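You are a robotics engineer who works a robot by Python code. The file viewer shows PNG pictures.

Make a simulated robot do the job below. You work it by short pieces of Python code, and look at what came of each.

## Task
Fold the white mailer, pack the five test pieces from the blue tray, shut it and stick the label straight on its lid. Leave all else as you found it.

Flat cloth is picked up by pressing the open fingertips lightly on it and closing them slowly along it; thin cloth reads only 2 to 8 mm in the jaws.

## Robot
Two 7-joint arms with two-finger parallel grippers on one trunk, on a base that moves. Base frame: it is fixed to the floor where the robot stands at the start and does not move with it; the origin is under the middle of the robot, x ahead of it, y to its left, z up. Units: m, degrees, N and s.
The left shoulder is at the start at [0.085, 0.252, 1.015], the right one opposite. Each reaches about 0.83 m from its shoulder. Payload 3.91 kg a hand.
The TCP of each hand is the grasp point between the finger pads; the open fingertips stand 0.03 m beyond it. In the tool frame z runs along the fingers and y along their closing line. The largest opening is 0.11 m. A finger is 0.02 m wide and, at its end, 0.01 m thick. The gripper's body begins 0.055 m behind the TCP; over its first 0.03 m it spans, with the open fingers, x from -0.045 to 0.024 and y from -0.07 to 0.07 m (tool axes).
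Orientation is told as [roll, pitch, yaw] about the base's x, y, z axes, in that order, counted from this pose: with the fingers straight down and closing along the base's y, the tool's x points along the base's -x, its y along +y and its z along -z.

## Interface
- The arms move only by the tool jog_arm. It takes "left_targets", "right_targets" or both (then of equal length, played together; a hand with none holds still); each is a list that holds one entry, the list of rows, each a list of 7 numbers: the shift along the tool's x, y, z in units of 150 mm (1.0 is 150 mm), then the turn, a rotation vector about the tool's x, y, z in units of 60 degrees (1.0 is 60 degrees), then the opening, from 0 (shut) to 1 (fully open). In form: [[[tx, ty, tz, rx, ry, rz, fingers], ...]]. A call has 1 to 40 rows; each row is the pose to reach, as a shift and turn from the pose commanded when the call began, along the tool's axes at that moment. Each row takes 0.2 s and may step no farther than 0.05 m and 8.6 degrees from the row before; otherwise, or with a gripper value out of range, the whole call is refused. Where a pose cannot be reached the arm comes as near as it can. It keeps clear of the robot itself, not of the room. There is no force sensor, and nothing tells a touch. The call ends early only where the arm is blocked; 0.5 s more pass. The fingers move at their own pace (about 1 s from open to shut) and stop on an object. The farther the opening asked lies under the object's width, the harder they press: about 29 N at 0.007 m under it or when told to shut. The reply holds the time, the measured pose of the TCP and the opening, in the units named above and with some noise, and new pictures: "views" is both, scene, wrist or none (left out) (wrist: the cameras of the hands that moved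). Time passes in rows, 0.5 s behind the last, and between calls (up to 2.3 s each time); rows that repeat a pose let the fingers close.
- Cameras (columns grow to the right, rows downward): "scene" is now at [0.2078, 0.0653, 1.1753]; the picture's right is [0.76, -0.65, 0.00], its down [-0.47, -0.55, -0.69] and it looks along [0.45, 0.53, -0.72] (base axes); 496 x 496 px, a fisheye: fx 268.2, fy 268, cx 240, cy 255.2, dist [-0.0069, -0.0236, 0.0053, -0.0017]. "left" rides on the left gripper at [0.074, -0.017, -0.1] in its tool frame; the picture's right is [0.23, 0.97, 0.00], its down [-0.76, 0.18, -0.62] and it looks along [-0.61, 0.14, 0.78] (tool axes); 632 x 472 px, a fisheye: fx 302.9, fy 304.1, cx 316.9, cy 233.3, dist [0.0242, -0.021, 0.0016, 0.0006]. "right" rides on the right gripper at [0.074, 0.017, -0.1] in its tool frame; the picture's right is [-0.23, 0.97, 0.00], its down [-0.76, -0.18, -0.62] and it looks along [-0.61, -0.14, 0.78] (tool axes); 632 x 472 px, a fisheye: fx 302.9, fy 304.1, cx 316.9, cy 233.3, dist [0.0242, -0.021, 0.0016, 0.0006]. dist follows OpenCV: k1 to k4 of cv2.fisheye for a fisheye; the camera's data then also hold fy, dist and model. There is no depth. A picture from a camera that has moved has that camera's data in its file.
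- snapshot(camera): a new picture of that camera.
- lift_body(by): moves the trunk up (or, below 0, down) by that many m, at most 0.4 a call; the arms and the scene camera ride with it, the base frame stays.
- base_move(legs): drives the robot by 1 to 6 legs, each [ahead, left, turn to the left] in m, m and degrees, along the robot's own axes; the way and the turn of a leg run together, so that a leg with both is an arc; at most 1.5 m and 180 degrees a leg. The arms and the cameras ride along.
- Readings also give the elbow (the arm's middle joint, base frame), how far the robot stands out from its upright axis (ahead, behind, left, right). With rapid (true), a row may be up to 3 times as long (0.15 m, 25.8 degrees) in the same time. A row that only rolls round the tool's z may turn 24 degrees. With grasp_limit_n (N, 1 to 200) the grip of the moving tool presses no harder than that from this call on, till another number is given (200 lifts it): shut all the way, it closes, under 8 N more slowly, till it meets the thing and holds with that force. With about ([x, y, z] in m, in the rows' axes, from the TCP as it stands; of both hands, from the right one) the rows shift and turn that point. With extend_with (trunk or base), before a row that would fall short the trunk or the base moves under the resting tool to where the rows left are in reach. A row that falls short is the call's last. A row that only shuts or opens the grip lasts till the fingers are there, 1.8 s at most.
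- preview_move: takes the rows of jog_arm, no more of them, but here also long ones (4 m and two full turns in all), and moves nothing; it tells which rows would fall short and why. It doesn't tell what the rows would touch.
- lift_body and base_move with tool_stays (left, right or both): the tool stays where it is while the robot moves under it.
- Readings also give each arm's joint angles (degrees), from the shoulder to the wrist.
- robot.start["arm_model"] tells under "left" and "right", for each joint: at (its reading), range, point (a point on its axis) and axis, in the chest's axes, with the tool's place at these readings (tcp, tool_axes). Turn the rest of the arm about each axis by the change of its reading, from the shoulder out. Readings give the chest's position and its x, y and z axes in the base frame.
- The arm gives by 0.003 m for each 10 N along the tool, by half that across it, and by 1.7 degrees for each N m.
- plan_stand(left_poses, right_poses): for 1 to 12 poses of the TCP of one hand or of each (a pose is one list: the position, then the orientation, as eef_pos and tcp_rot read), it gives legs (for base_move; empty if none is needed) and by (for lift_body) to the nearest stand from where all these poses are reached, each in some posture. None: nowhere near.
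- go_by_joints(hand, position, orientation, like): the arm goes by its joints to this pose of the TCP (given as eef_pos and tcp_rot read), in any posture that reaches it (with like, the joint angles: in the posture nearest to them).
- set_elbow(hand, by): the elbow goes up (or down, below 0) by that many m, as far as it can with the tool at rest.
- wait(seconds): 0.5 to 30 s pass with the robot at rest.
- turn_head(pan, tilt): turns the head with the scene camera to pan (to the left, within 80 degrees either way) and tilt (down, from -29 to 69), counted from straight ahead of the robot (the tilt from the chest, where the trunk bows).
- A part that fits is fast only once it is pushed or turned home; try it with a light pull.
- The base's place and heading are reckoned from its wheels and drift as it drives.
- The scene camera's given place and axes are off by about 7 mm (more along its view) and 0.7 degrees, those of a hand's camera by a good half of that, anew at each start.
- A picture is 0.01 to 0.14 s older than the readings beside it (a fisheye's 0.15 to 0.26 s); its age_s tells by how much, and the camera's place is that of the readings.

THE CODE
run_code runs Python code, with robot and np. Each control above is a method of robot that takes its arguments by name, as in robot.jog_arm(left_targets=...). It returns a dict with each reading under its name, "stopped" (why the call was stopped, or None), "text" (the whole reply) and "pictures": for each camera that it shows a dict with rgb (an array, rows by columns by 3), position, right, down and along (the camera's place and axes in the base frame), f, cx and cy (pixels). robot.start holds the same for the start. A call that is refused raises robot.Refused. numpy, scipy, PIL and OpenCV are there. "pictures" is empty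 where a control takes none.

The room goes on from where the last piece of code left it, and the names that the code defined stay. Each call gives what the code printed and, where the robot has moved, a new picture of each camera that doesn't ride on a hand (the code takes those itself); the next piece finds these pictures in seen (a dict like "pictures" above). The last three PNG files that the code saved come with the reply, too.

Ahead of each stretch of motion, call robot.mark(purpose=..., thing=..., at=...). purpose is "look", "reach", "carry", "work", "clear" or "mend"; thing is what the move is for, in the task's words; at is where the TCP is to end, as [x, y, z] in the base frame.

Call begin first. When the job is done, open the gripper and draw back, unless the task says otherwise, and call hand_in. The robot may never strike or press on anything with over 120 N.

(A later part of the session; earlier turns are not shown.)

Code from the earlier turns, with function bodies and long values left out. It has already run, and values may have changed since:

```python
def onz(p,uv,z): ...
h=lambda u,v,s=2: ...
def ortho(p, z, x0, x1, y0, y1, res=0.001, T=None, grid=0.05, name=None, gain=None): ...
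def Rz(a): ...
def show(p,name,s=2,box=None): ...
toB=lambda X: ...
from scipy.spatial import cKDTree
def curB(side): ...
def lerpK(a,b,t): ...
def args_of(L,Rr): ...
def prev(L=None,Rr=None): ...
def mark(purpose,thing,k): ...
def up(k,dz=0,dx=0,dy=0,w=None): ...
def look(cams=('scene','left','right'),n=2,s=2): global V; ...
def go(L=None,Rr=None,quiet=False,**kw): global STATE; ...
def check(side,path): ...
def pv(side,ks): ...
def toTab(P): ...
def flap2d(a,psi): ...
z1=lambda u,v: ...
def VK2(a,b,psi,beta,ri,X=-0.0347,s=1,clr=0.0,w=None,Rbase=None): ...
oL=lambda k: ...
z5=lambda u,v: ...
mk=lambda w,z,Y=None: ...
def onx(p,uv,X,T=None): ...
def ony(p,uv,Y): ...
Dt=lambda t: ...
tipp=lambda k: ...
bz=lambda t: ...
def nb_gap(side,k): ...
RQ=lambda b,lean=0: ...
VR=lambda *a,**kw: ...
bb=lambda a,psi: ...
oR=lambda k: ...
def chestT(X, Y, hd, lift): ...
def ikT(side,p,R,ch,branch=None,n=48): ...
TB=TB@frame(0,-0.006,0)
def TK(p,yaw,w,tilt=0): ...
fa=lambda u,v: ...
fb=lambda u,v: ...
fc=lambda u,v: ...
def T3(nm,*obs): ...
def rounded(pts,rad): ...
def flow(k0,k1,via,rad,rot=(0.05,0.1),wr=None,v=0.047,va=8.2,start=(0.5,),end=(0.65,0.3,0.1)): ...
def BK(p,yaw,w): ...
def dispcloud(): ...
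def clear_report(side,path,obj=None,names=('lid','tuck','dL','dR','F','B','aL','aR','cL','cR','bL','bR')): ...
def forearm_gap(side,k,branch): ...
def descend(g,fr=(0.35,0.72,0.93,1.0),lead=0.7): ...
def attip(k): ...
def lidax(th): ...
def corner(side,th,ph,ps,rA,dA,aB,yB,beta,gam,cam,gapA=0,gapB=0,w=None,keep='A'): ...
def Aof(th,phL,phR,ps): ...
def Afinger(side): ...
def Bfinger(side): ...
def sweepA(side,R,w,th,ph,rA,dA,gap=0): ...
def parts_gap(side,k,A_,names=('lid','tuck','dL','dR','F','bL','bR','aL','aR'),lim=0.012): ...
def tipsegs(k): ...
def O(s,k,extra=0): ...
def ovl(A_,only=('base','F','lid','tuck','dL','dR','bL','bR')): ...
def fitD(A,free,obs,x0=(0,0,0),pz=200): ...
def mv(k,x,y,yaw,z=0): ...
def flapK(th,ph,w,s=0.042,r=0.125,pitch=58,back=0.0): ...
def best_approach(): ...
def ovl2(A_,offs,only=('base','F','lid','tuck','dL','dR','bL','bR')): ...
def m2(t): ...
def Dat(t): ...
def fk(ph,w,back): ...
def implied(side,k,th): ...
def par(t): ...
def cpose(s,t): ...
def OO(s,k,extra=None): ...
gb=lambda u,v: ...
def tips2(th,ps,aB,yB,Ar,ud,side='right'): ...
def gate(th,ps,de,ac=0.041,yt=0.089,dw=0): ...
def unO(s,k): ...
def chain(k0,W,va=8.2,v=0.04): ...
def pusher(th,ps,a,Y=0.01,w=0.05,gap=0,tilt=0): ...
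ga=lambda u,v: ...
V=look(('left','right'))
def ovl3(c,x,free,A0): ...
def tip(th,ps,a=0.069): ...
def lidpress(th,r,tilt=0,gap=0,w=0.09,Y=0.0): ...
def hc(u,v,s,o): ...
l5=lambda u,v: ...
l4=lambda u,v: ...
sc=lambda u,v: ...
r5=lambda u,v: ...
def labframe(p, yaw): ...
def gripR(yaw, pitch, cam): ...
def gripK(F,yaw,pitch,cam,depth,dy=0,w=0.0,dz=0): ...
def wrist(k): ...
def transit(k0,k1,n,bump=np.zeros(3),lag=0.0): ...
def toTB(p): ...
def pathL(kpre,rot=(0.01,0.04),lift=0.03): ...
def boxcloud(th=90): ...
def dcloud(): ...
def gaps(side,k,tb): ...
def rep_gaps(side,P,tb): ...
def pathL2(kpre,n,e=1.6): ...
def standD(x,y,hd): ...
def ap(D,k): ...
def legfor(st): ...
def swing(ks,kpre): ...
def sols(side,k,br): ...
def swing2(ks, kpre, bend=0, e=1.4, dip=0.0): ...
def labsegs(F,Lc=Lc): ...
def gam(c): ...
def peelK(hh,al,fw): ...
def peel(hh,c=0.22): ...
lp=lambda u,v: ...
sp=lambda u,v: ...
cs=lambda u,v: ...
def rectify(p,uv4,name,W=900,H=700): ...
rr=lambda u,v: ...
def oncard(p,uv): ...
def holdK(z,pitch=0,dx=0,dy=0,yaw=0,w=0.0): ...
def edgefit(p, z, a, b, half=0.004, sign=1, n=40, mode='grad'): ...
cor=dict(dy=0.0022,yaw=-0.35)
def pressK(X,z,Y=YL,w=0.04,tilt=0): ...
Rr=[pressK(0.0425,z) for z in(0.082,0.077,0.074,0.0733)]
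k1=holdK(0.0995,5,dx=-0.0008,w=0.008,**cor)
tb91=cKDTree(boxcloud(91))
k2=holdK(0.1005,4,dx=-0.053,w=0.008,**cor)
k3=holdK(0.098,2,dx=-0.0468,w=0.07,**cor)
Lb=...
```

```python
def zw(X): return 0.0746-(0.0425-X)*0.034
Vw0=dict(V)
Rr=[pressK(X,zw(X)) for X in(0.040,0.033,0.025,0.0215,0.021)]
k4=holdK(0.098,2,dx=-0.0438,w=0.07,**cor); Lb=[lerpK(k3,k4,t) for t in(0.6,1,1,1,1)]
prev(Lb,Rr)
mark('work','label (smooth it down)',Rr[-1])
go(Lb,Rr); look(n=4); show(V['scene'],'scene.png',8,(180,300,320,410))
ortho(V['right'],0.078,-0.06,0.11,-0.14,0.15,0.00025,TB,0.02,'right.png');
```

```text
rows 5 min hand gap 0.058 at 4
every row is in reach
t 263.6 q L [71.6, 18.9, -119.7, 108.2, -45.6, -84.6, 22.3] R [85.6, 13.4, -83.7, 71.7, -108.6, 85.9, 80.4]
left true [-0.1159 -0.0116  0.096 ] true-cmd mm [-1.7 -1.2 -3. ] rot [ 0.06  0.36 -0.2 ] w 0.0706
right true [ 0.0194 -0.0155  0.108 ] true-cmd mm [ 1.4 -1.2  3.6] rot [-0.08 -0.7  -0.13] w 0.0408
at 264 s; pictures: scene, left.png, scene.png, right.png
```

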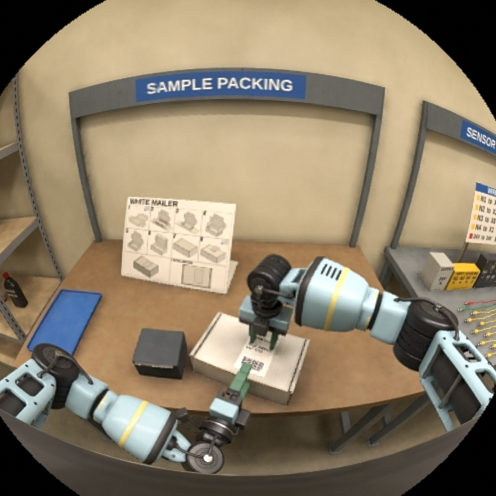

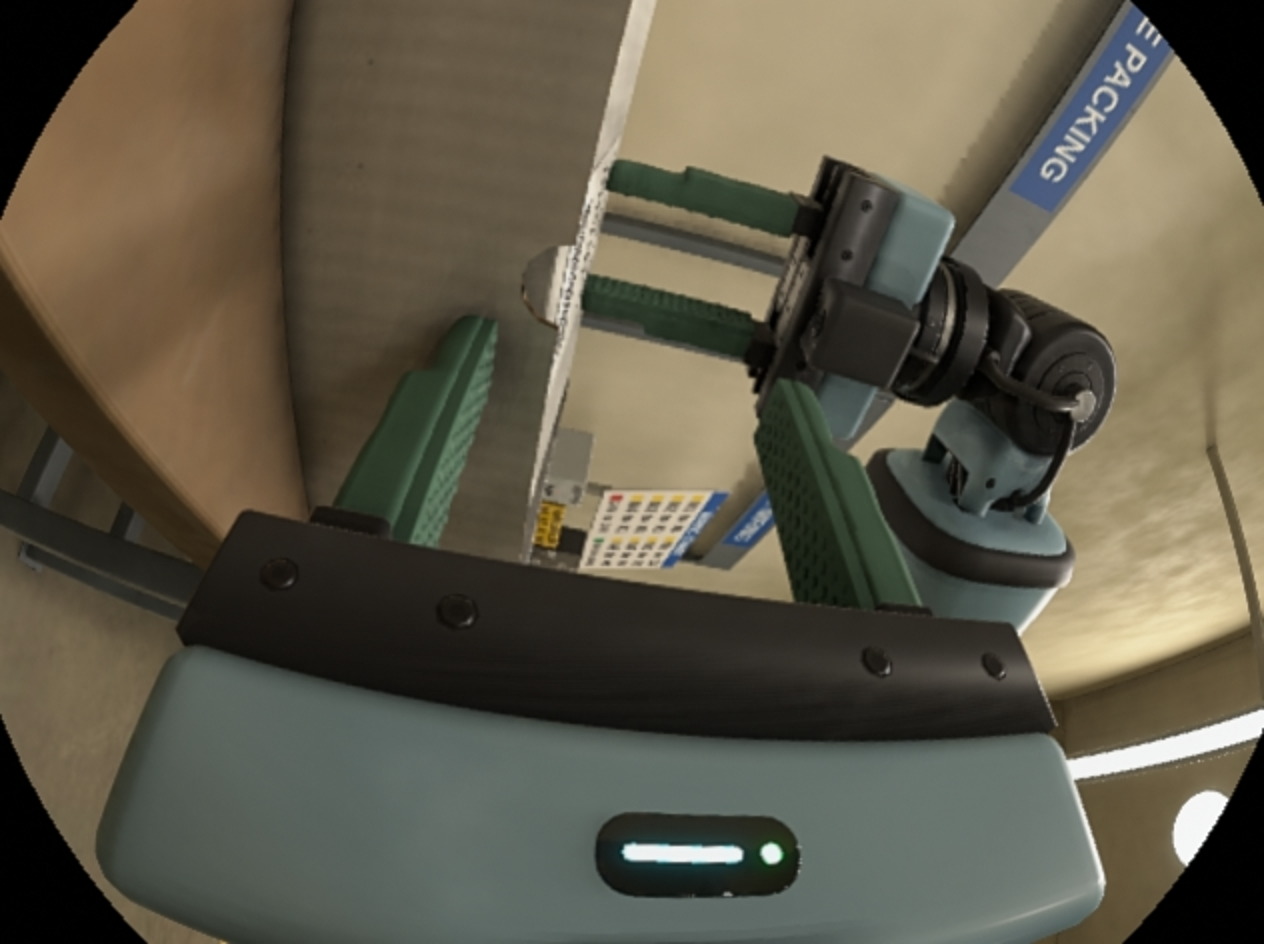

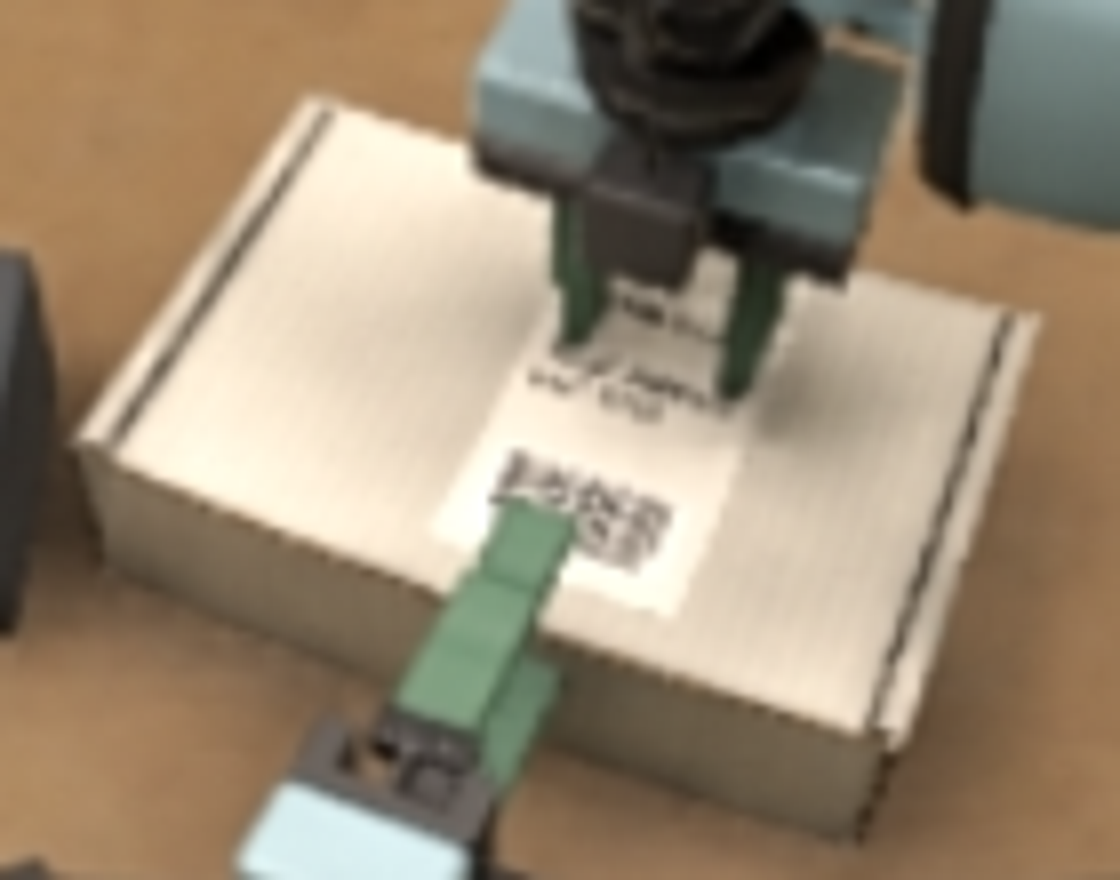

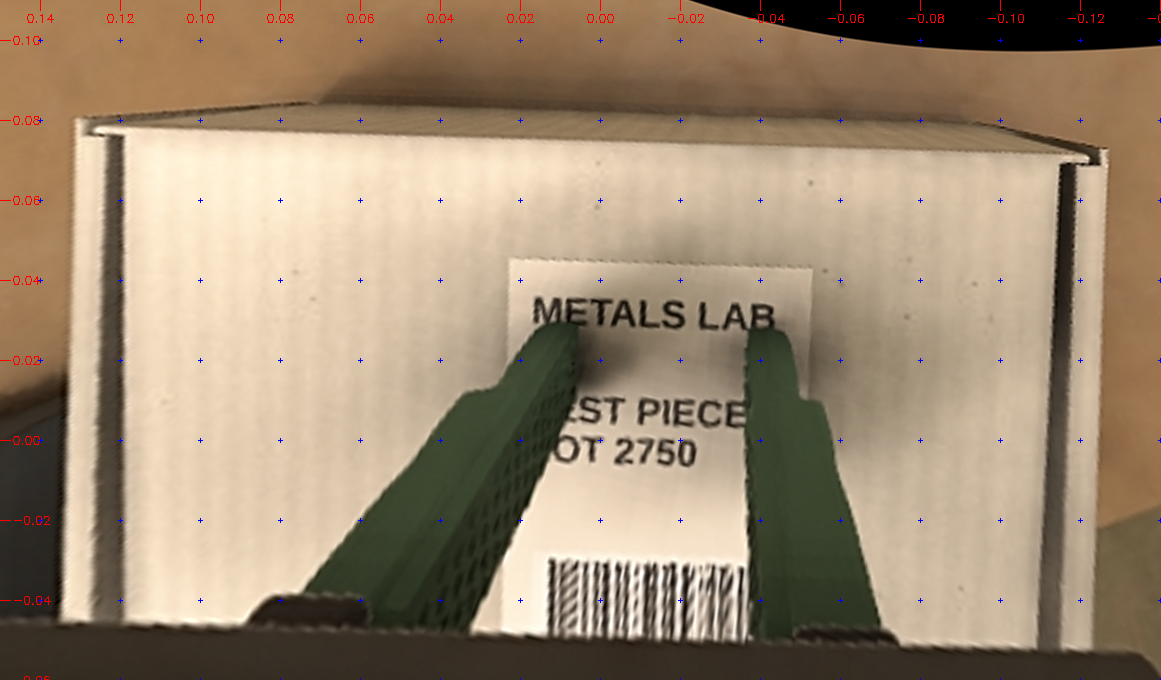

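```python
def margin_of(p,a,b,ha,hb):
    H_=edgefit(p,0.078,ha,hb,0.004,-1); F_=edgefit(p,0.078,a,b,0.0025,-1)
    hx=H_[0][0]+(F_[0][1]-H_[0][1])*np.tan(np.radians(-(H_[1]+90))); return H_,F_,round(1000*(hx-F_[0][0]),1),round(F_[1]-H_[1],2)
P_=[toB(onz(Vw0['right'],h(*uv),TB[2,3]+0.078)[0])[:2] for uv in[(489,368),(783,309)]]; d=P_[1]-P_[0]
print(margin_of(Vw0['right'],P_[0]+0.05*d,P_[1]-0.05*d,(0.081,0.11),(0.076,-0.10)))
print(margin_of(V['right'],(0.045,0.019),(0.0432,-0.049),(0.078,0.11),(0.0722,-0.10)))
Xs=[0.016,0.005,-0.007,-0.019,-0.031,-0.043,-0.052,-0.056,-0.057]
Rr=[pressK(X,zw(X)) for X in Xs]; print(np.round([zw(X) for X in Xs],4)); prev(None,Rr)
```

```text
((array([0.0783, 0.0085]), -91.4, 0.04), (array([ 0.0474, -0.0138]), -91.61, 0.13), np.float64(30.4), -0.21)
((array([0.075 , 0.0074]), -91.67, 0.05), (array([ 0.0441, -0.0162]), -91.74, 0.09), np.float64(30.2), -0.07)
[0.0737 0.0733 0.0729 0.0725 0.0721 0.0717 0.0714 0.0713 0.0712]
rows 9 min hand gap 0.008 at 8
every row is in reach
at 264 s; pictures: scene
```

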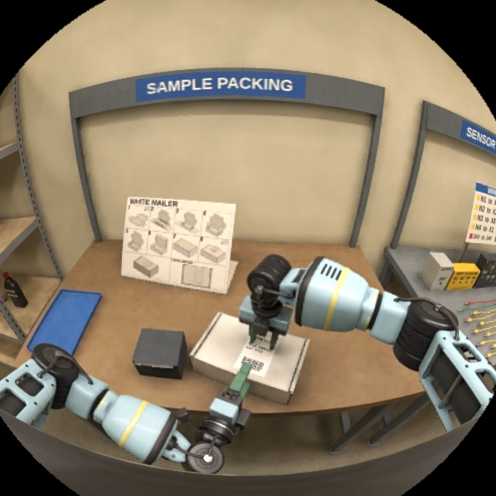

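```python
mark('work','label (smooth it down)',Rr[-1])
go(None,Rr); look(n=4); show(V['scene'],'scene.png',8,(180,300,320,410))
```

```text
t 265.6 q L [71.4, 19.0, -119.8, 108.2, -45.9, -84.8, 22.5] R [83.1, 14.8, -85.2, 87.6, -111.3, 88.4, 94.6]
left true [-0.1174 -0.0127  0.0969] true-cmd mm [-3.3 -2.4 -2.2] rot [-0.11  0.22  0.03] w 0.0704
right true [-0.0584 -0.0106  0.1047] true-cmd mm [1.5 1.8 3. ] rot [ 0.03 -0.87 -0.14] w 0.0408
at 266 s; pictures: scene, left.png, right.png, scene.png
```

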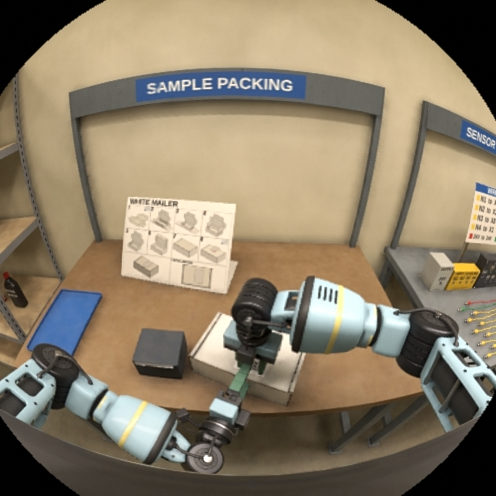

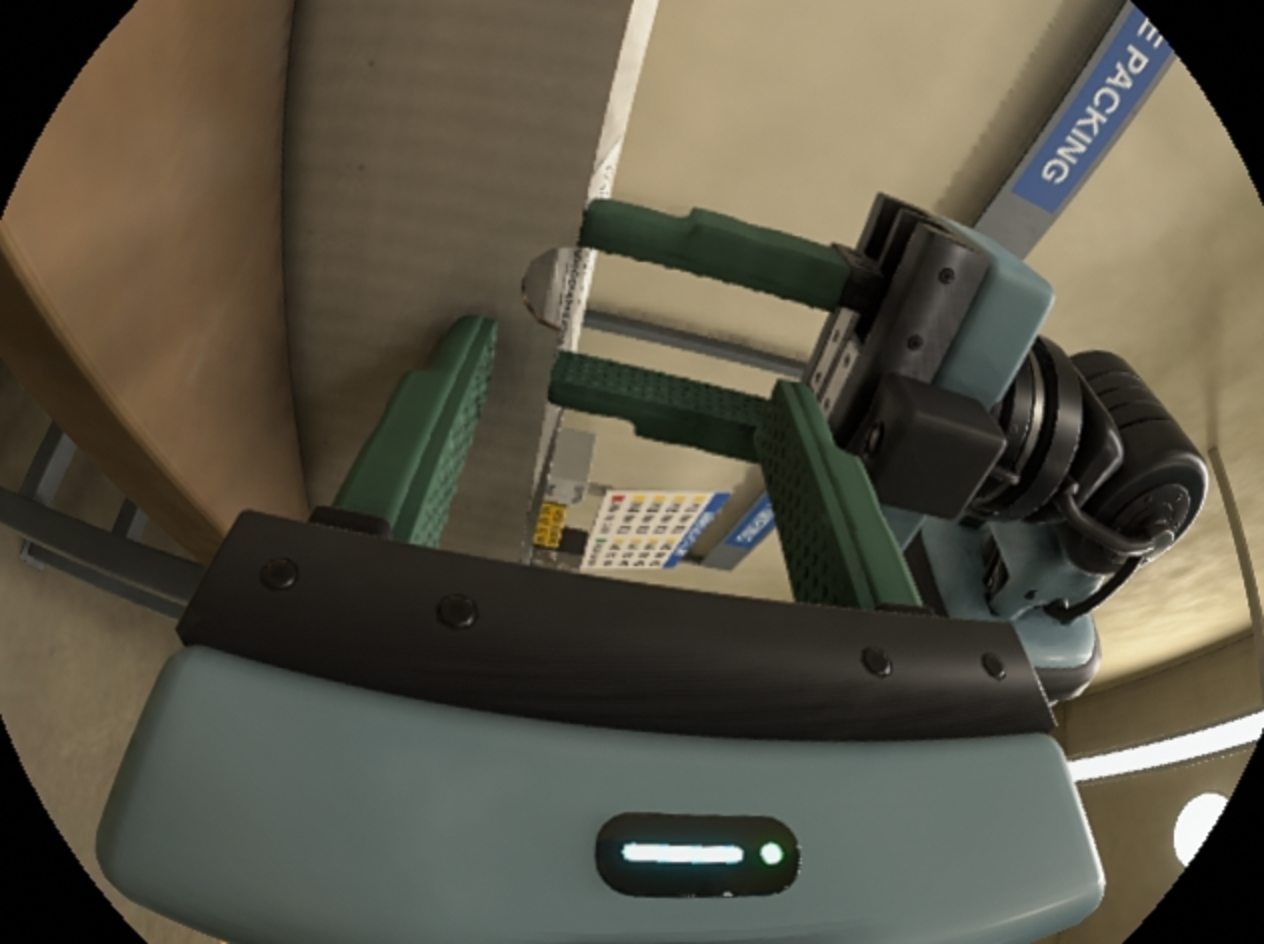

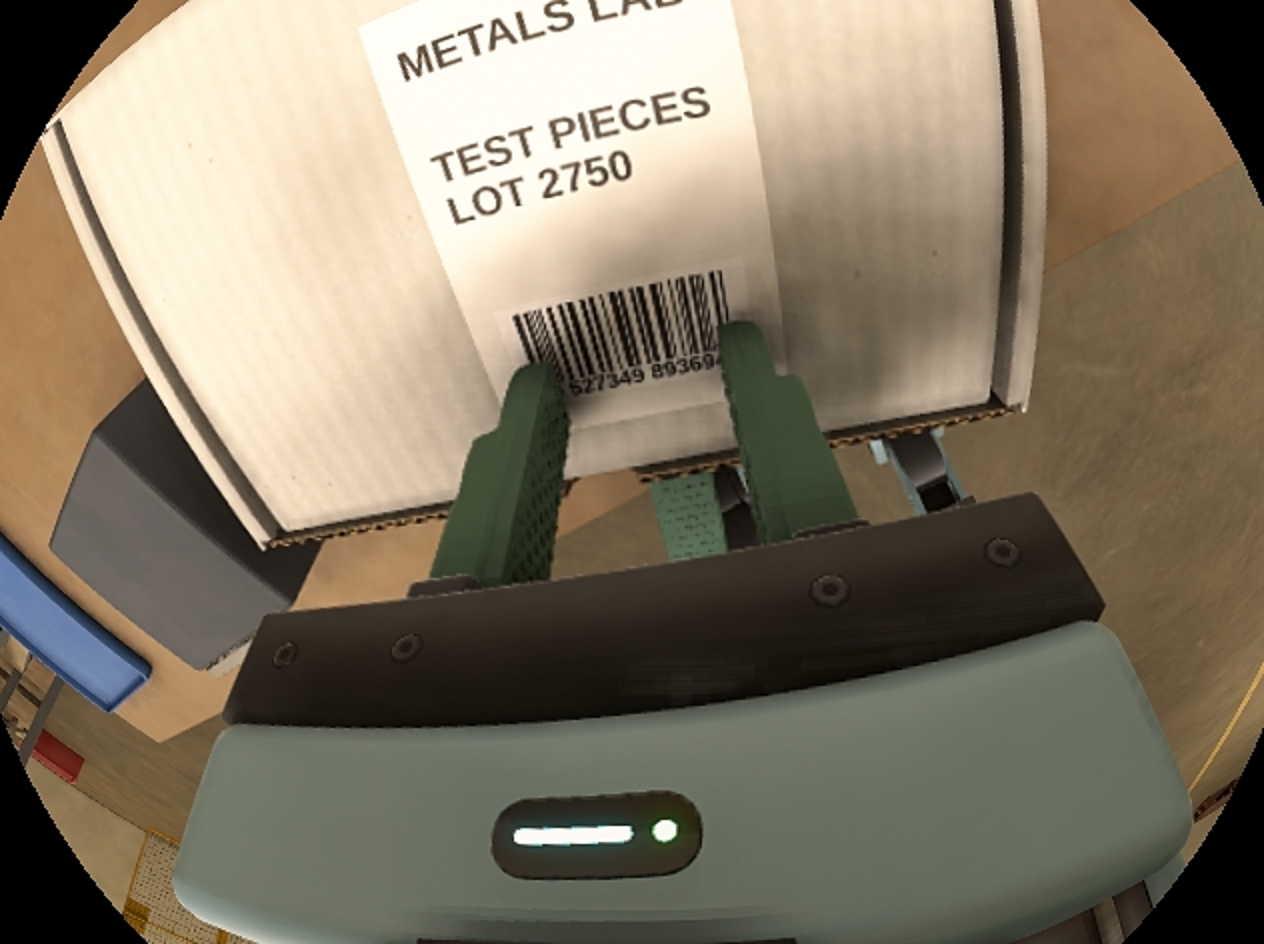

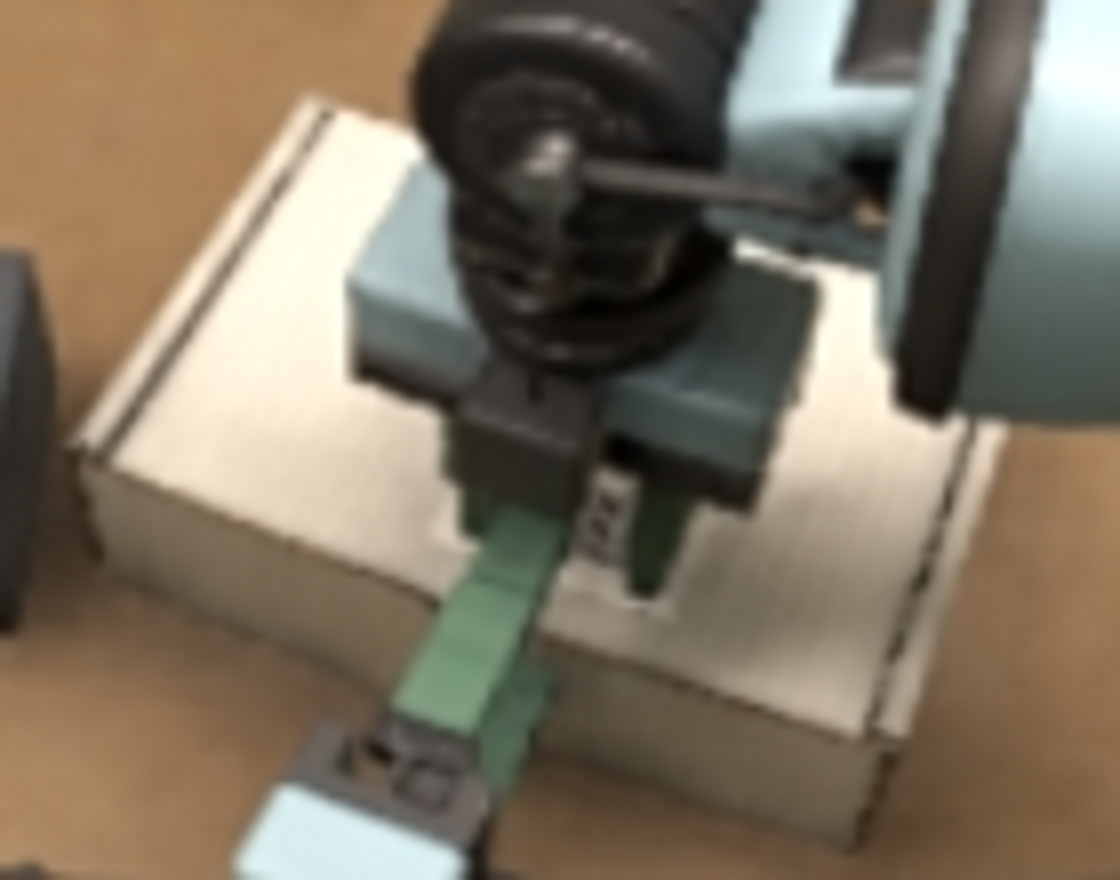

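```python
kr0=curB('right'); kl0=curB('left')
kr1=(kr0[0]+[0.025,-0.06,0.105],kr0[1],0.11)
Rr=[up(kr0,0.008),up(kr0,0.03,dx=0.003,dy=-0.003,w=0.05)]+[lerpK(up(kr0,0.03,dx=0.003,dy=-0.003,w=0.05),kr1,t) for t in(0.35,0.68,0.9,0.98,1)]
kl1=(kl0[0]+[-0.075,0.04,0.012],kl0[1],0.11)
Lb=[kl0]+[lerpK(kl0,kl1,t) for t in(0.12,0.42,0.74,0.93,0.99,1)]
print(check('left',Lb),check('right',Rr)); rep_gaps('left',Lb,tb91); prev(Lb,Rr)
```

```text
[] []
   box [3, 12, 35, 59, 74, 78, 79]
   disp [106, 110, 121, 122, 118, 117, 117]
   lab [92, 94, 102, 115, 123, 121, 121]
   tab [47, 46, 44, 41, 45, 45, 45]
   D [426, 419, 400, 382, 371, 368, 367]
rows 7 min hand gap 0.015 at 0
every row is in reach
at 266 s; pictures: scene
```

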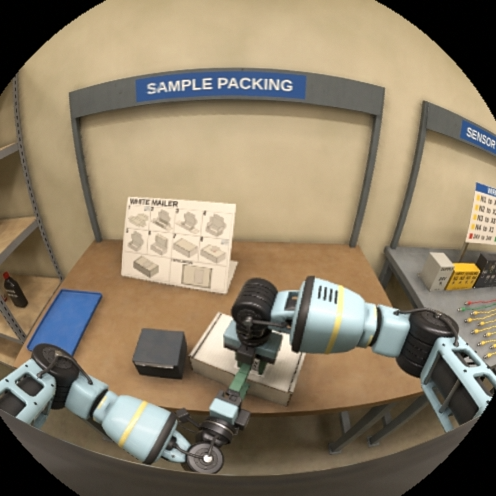

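```python
kr1=(kr0[0]+[0.03,-0.10,0.12],kr0[1],0.11); ka=up(kr0,0.03,dx=0.003,dy=-0.004,w=0.05)
Rr=[up(kr0,0.008),ka]+[lerpK(ka,kr1,t) for t in(0.28,0.58,0.83,0.96,1,1)][:5]
kl1=(kl0[0]+[-0.10,0.07,0.012],kl0[1],0.11)
Lb=[kl0]+[lerpK(kl0,kl1,t) for t in(0.10,0.38,0.70,0.91,0.985,1)]
print(check('left',Lb),check('right',Rr)); txt=robot.preview_move(**args_of(Lb,Rr))['text']; print(txt)
assert 'every row' in txt
mark('clear','white mailer',kr1)
go(Lb,Rr); look(n=6); show(V['scene'],'scene.png',4,(10,170,370,450))
```

```text
[] []
every row is in reach
t 267.9 q L [67.4, 37.5, -124.9, 124.5, -60.4, -86.7, 21.0] R [91.0, 32.3, -76.6, 104.2, -99.3, 98.6, 92.2]
left true [-0.2155  0.0599  0.1073] true-cmd mm [-1.4  0.2 -3.7] rot [-0.26  0.09 -0.16] w 0.1094
right true [-0.03   -0.11    0.2212] true-cmd mm [-0.   2.4 -0.5] rot [-0.01  0.14 -0.01] w 0.1078
at 268 s; pictures: scene, left.png, right.png, scene.png
```

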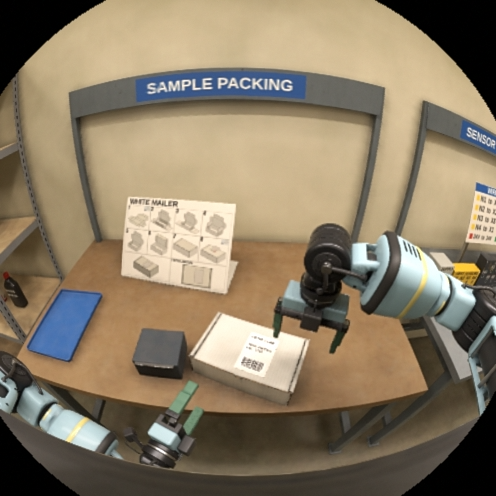

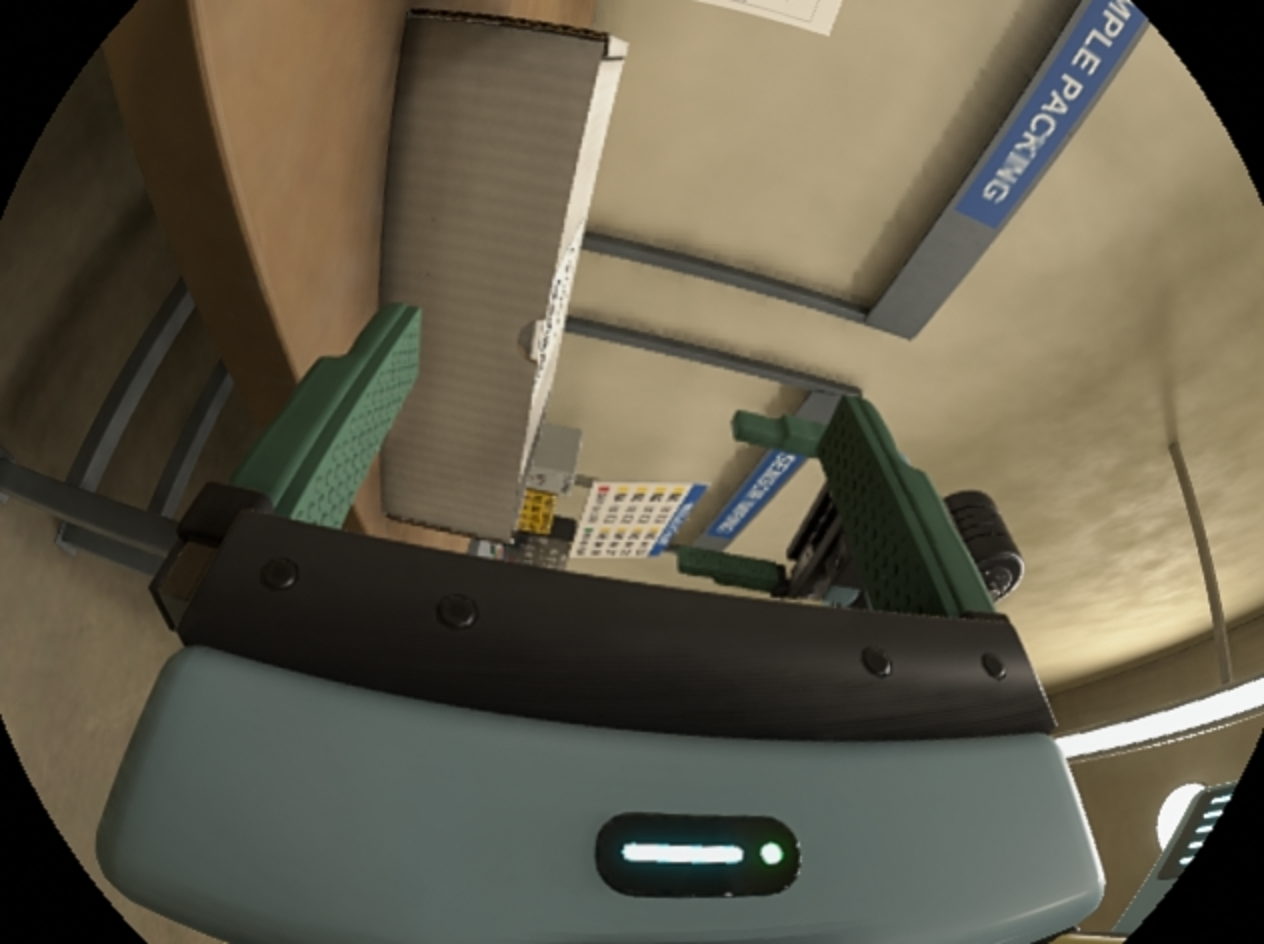

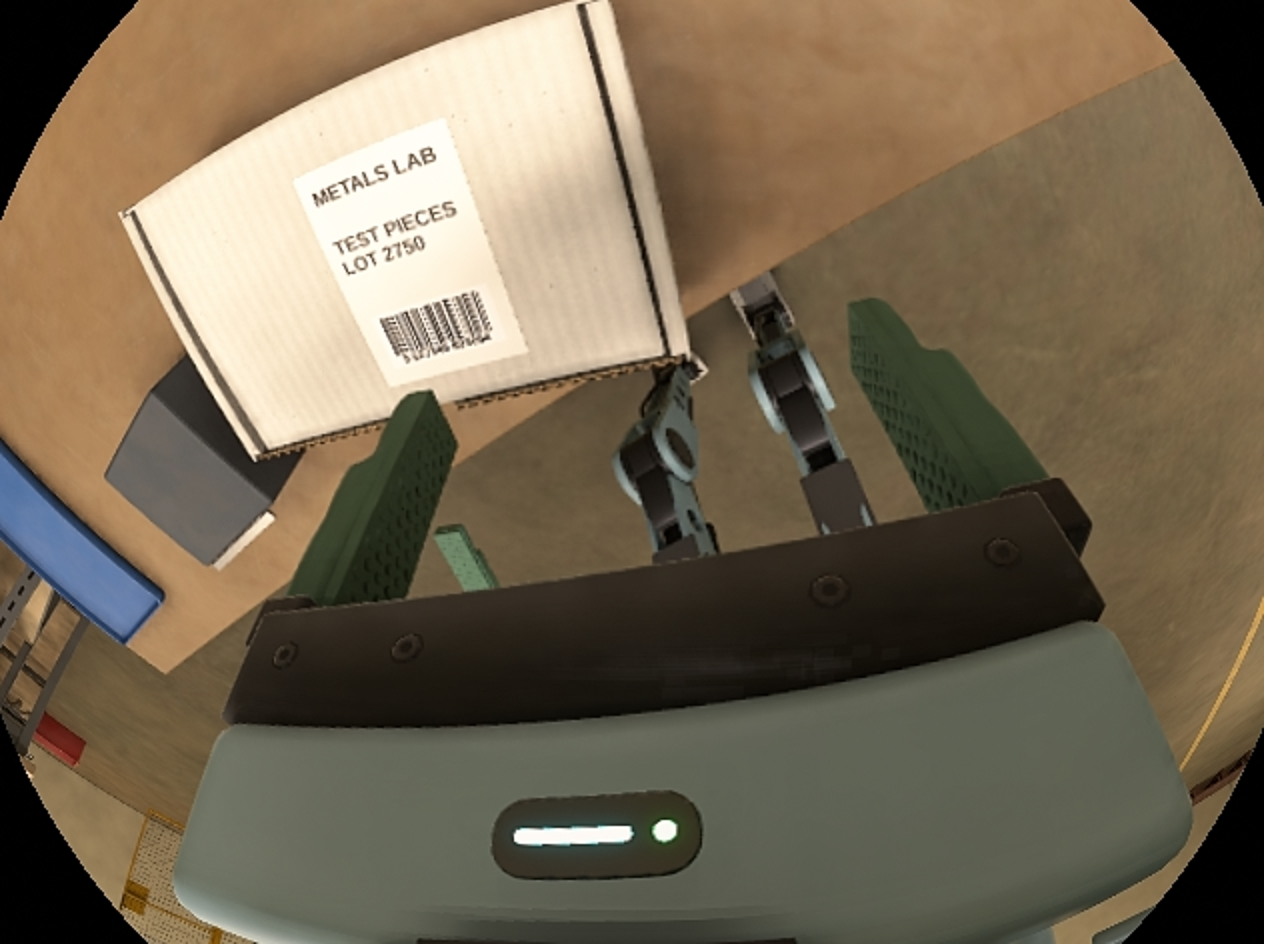

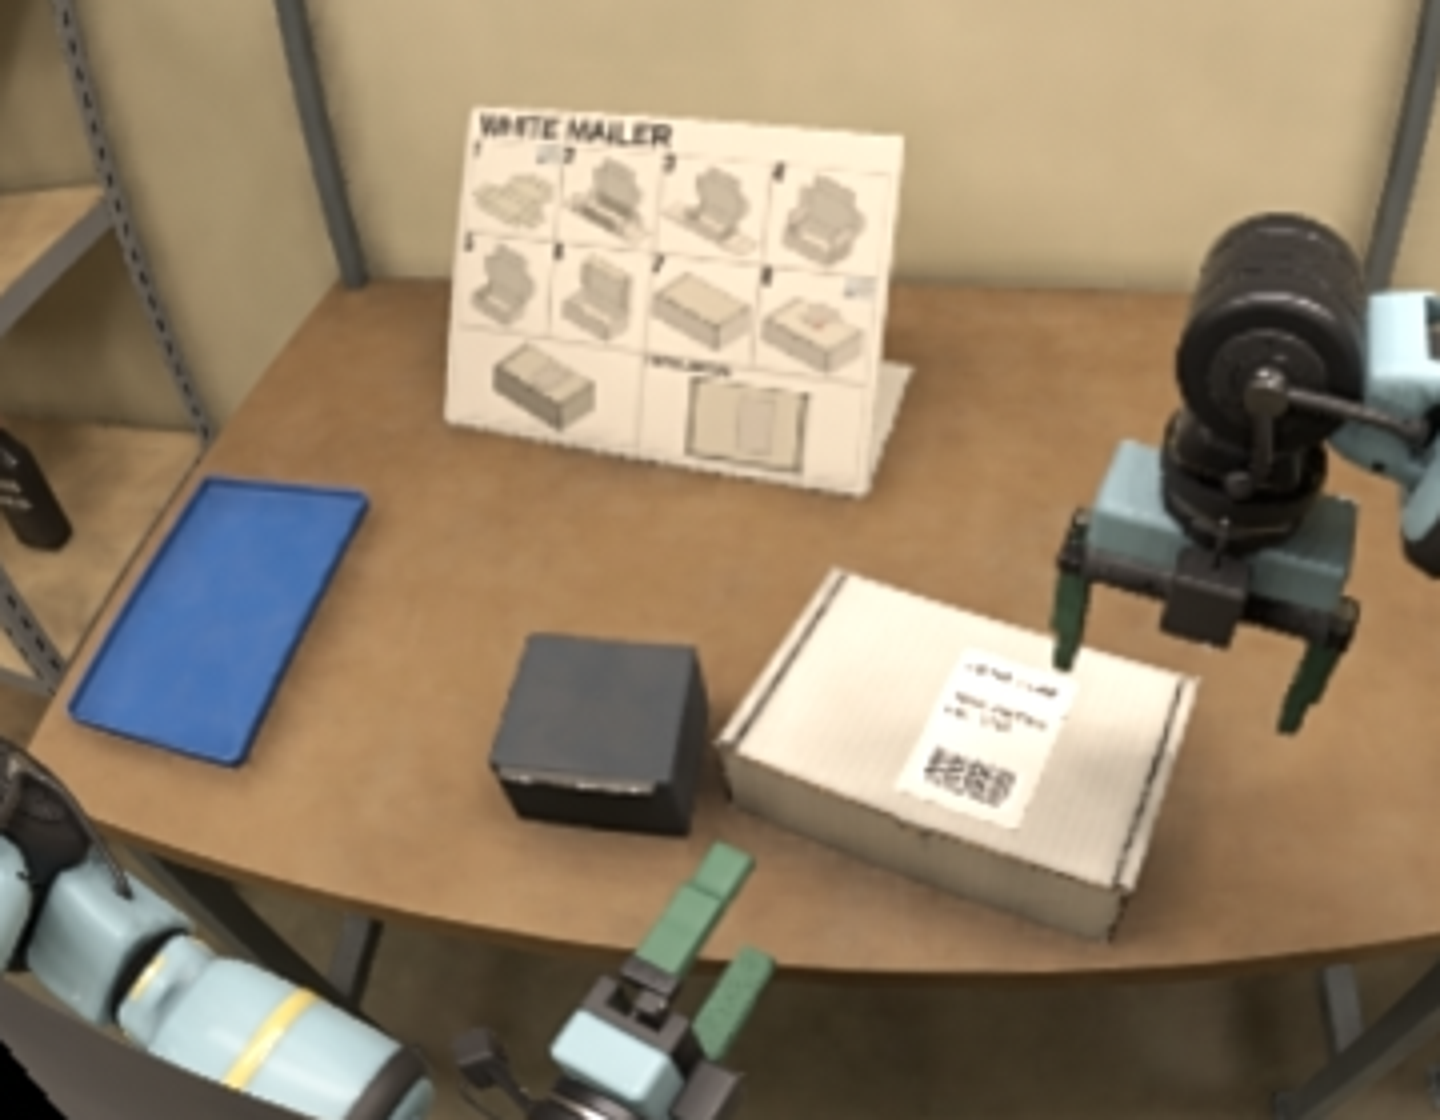

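```python
pR=V['right']; zl=0.0765
def P2(u,v): return toB(onz(pR,h(u,v),TB[2,3]+zl)[0])[:2]
FLc,FRc,NRc,NLc=P2(294,181),P2(445,118),P2(528,352),P2(391,387)
def inner(a,b,f=0.08): return a+(b-a)*f,b-(b-a)*f
far=edgefit(pR,zl,*inner(FLc,FRc),0.0025,-1); near=edgefit(pR,zl,*inner(NLc,NRc),0.0025,1)
lef=edgefit(pR,zl,*inner(NLc,FLc),0.0025,-1); rig=edgefit(pR,zl,*inner(NRc,FRc),0.0025,1)
gl=edgefit(pR,zl,*inner(P2(265,450),P2(134,213)),0.004,-1,mode='val'); gr=edgefit(pR,zl,*inner(P2(667,355),P2(584,8)),0.004,-1,mode='val')
hin=edgefit(pR,zl,*inner(P2(136,206),P2(575,2)),0.004,-1)
print('label far',far,'near',near,'\nleft',lef,'right',rig,'\nlid gaps',gl,gr,'hinge',hin)
print('label yaw',np.mean([far[1]+90,near[1]+90,lef[1],rig[1]]),'lid yaw',np.mean([(gl[1]+gr[1])/2,hin[1]+90]))
ortho(pR,zl,-0.11,0.10,-0.15,0.16,0.00028,TB,0.02,'top.png')
show(V['left'],'side.png',6,(230,0,340,290))
A0=Aof(91,90,90,90)
obsR=[(pR,'F',(-0.1567,-0.1253),h(687,358)),(pR,'F',(-0.1567,0.1253),h(256,459)),(pR,'lid',(0.315,0.118,0),h(268,448)),(pR,'lid',(0.315,-0.118,0),h(662,354)),(pR,'B',(0.157,0.1253,0.0),h(124,213)),(pR,'lid',(0.159,-0.118,0),h(578,4))]
xr=fitD(A0,['yaw','lid'],obsR)
cs=np.array([[-0.083,-0.129,0],[-0.083,0.129,0]])@Rz(xr[3]).T+xr[:3]; print('front corners, table frame',toTab(cs))
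```

```text
label far (array([ 0.0442, -0.0125]), -91.51, 0.12) near (array([-0.0686, -0.0096]), -91.6, 0.16) 
left (array([-0.0119,  0.0271]), -0.36, 0.14) right (array([-0.013 , -0.0489]), -1.22, 0.19) 
lid gaps (array([-0.0021,  0.1255]), 0.35, 0.46) (array([-0.0102, -0.1119]), -1.45, 0.14) hinge (array([0.0745, 0.0054]), -91.44, 0.08)
label yaw -1.1724999999999999 lid yaw -0.9949999999999989
offset mm [-7.8  6.9  0.7] {'yaw': -1.3, 'lid': 91.5} res [-1.6  1.7  2.2  0.7 -1.7  0.1  1.8 -1.4 -0.  -1.1 -0.5  0. ]
front corners, table frame [[-0.1773  0.0575  0.0007]
 [-0.0833  0.2978  0.0007]]
at 268 s; pictures: top.png, side.png
```

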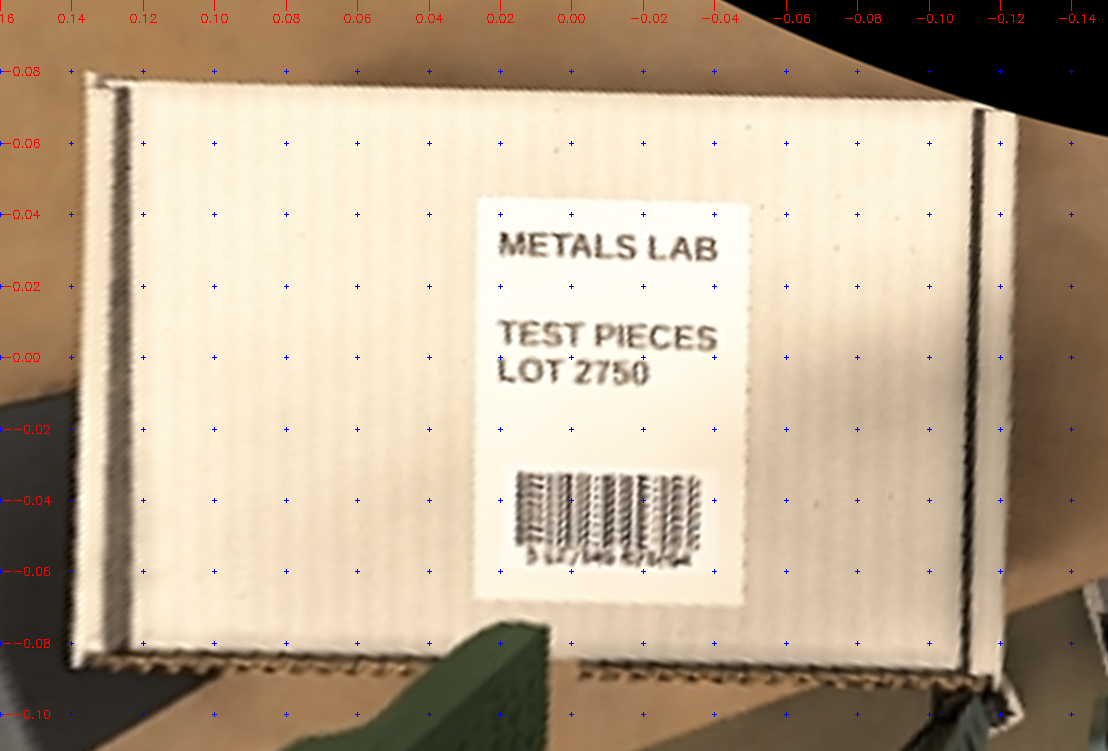

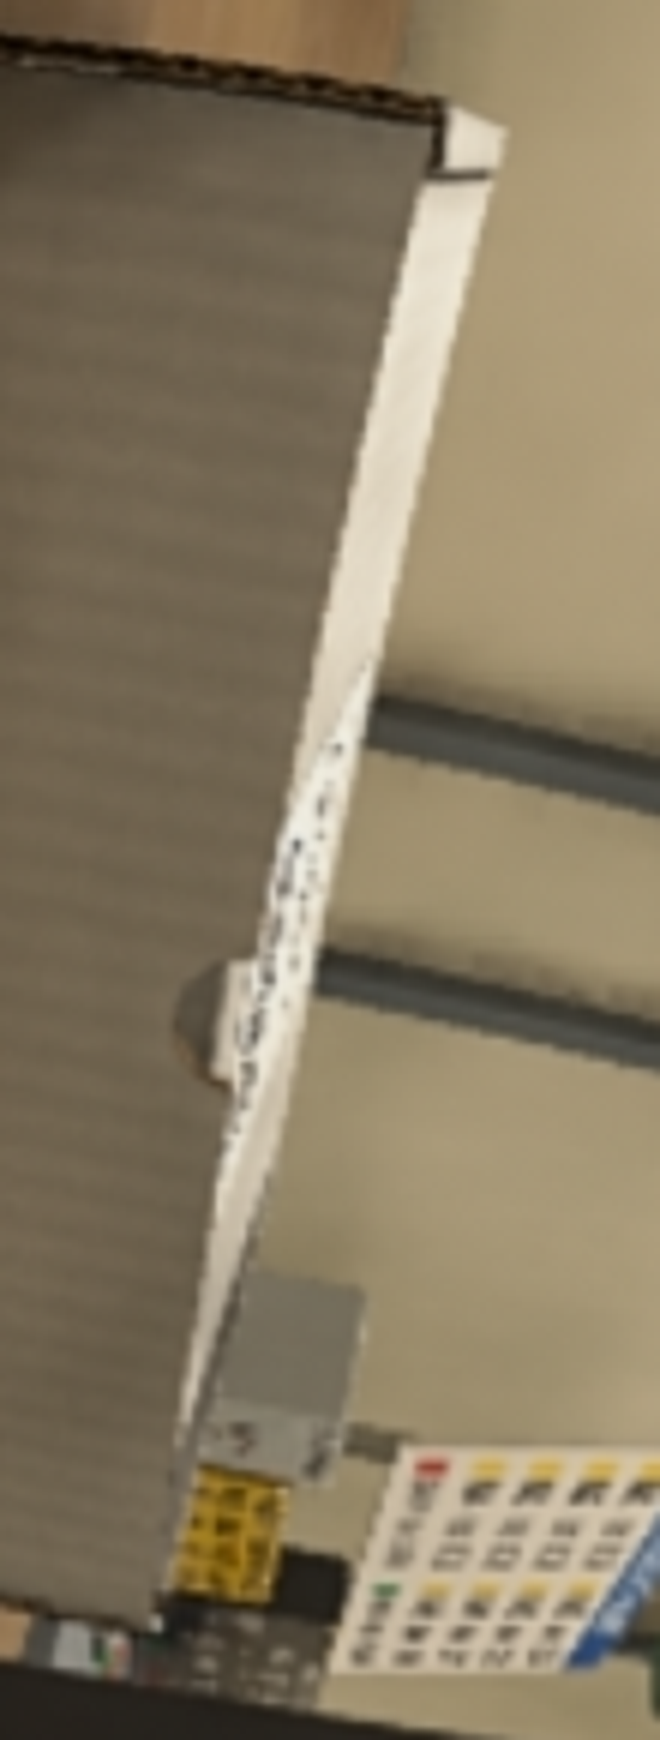

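Request:
hand_in()

```text
Handed in.
```

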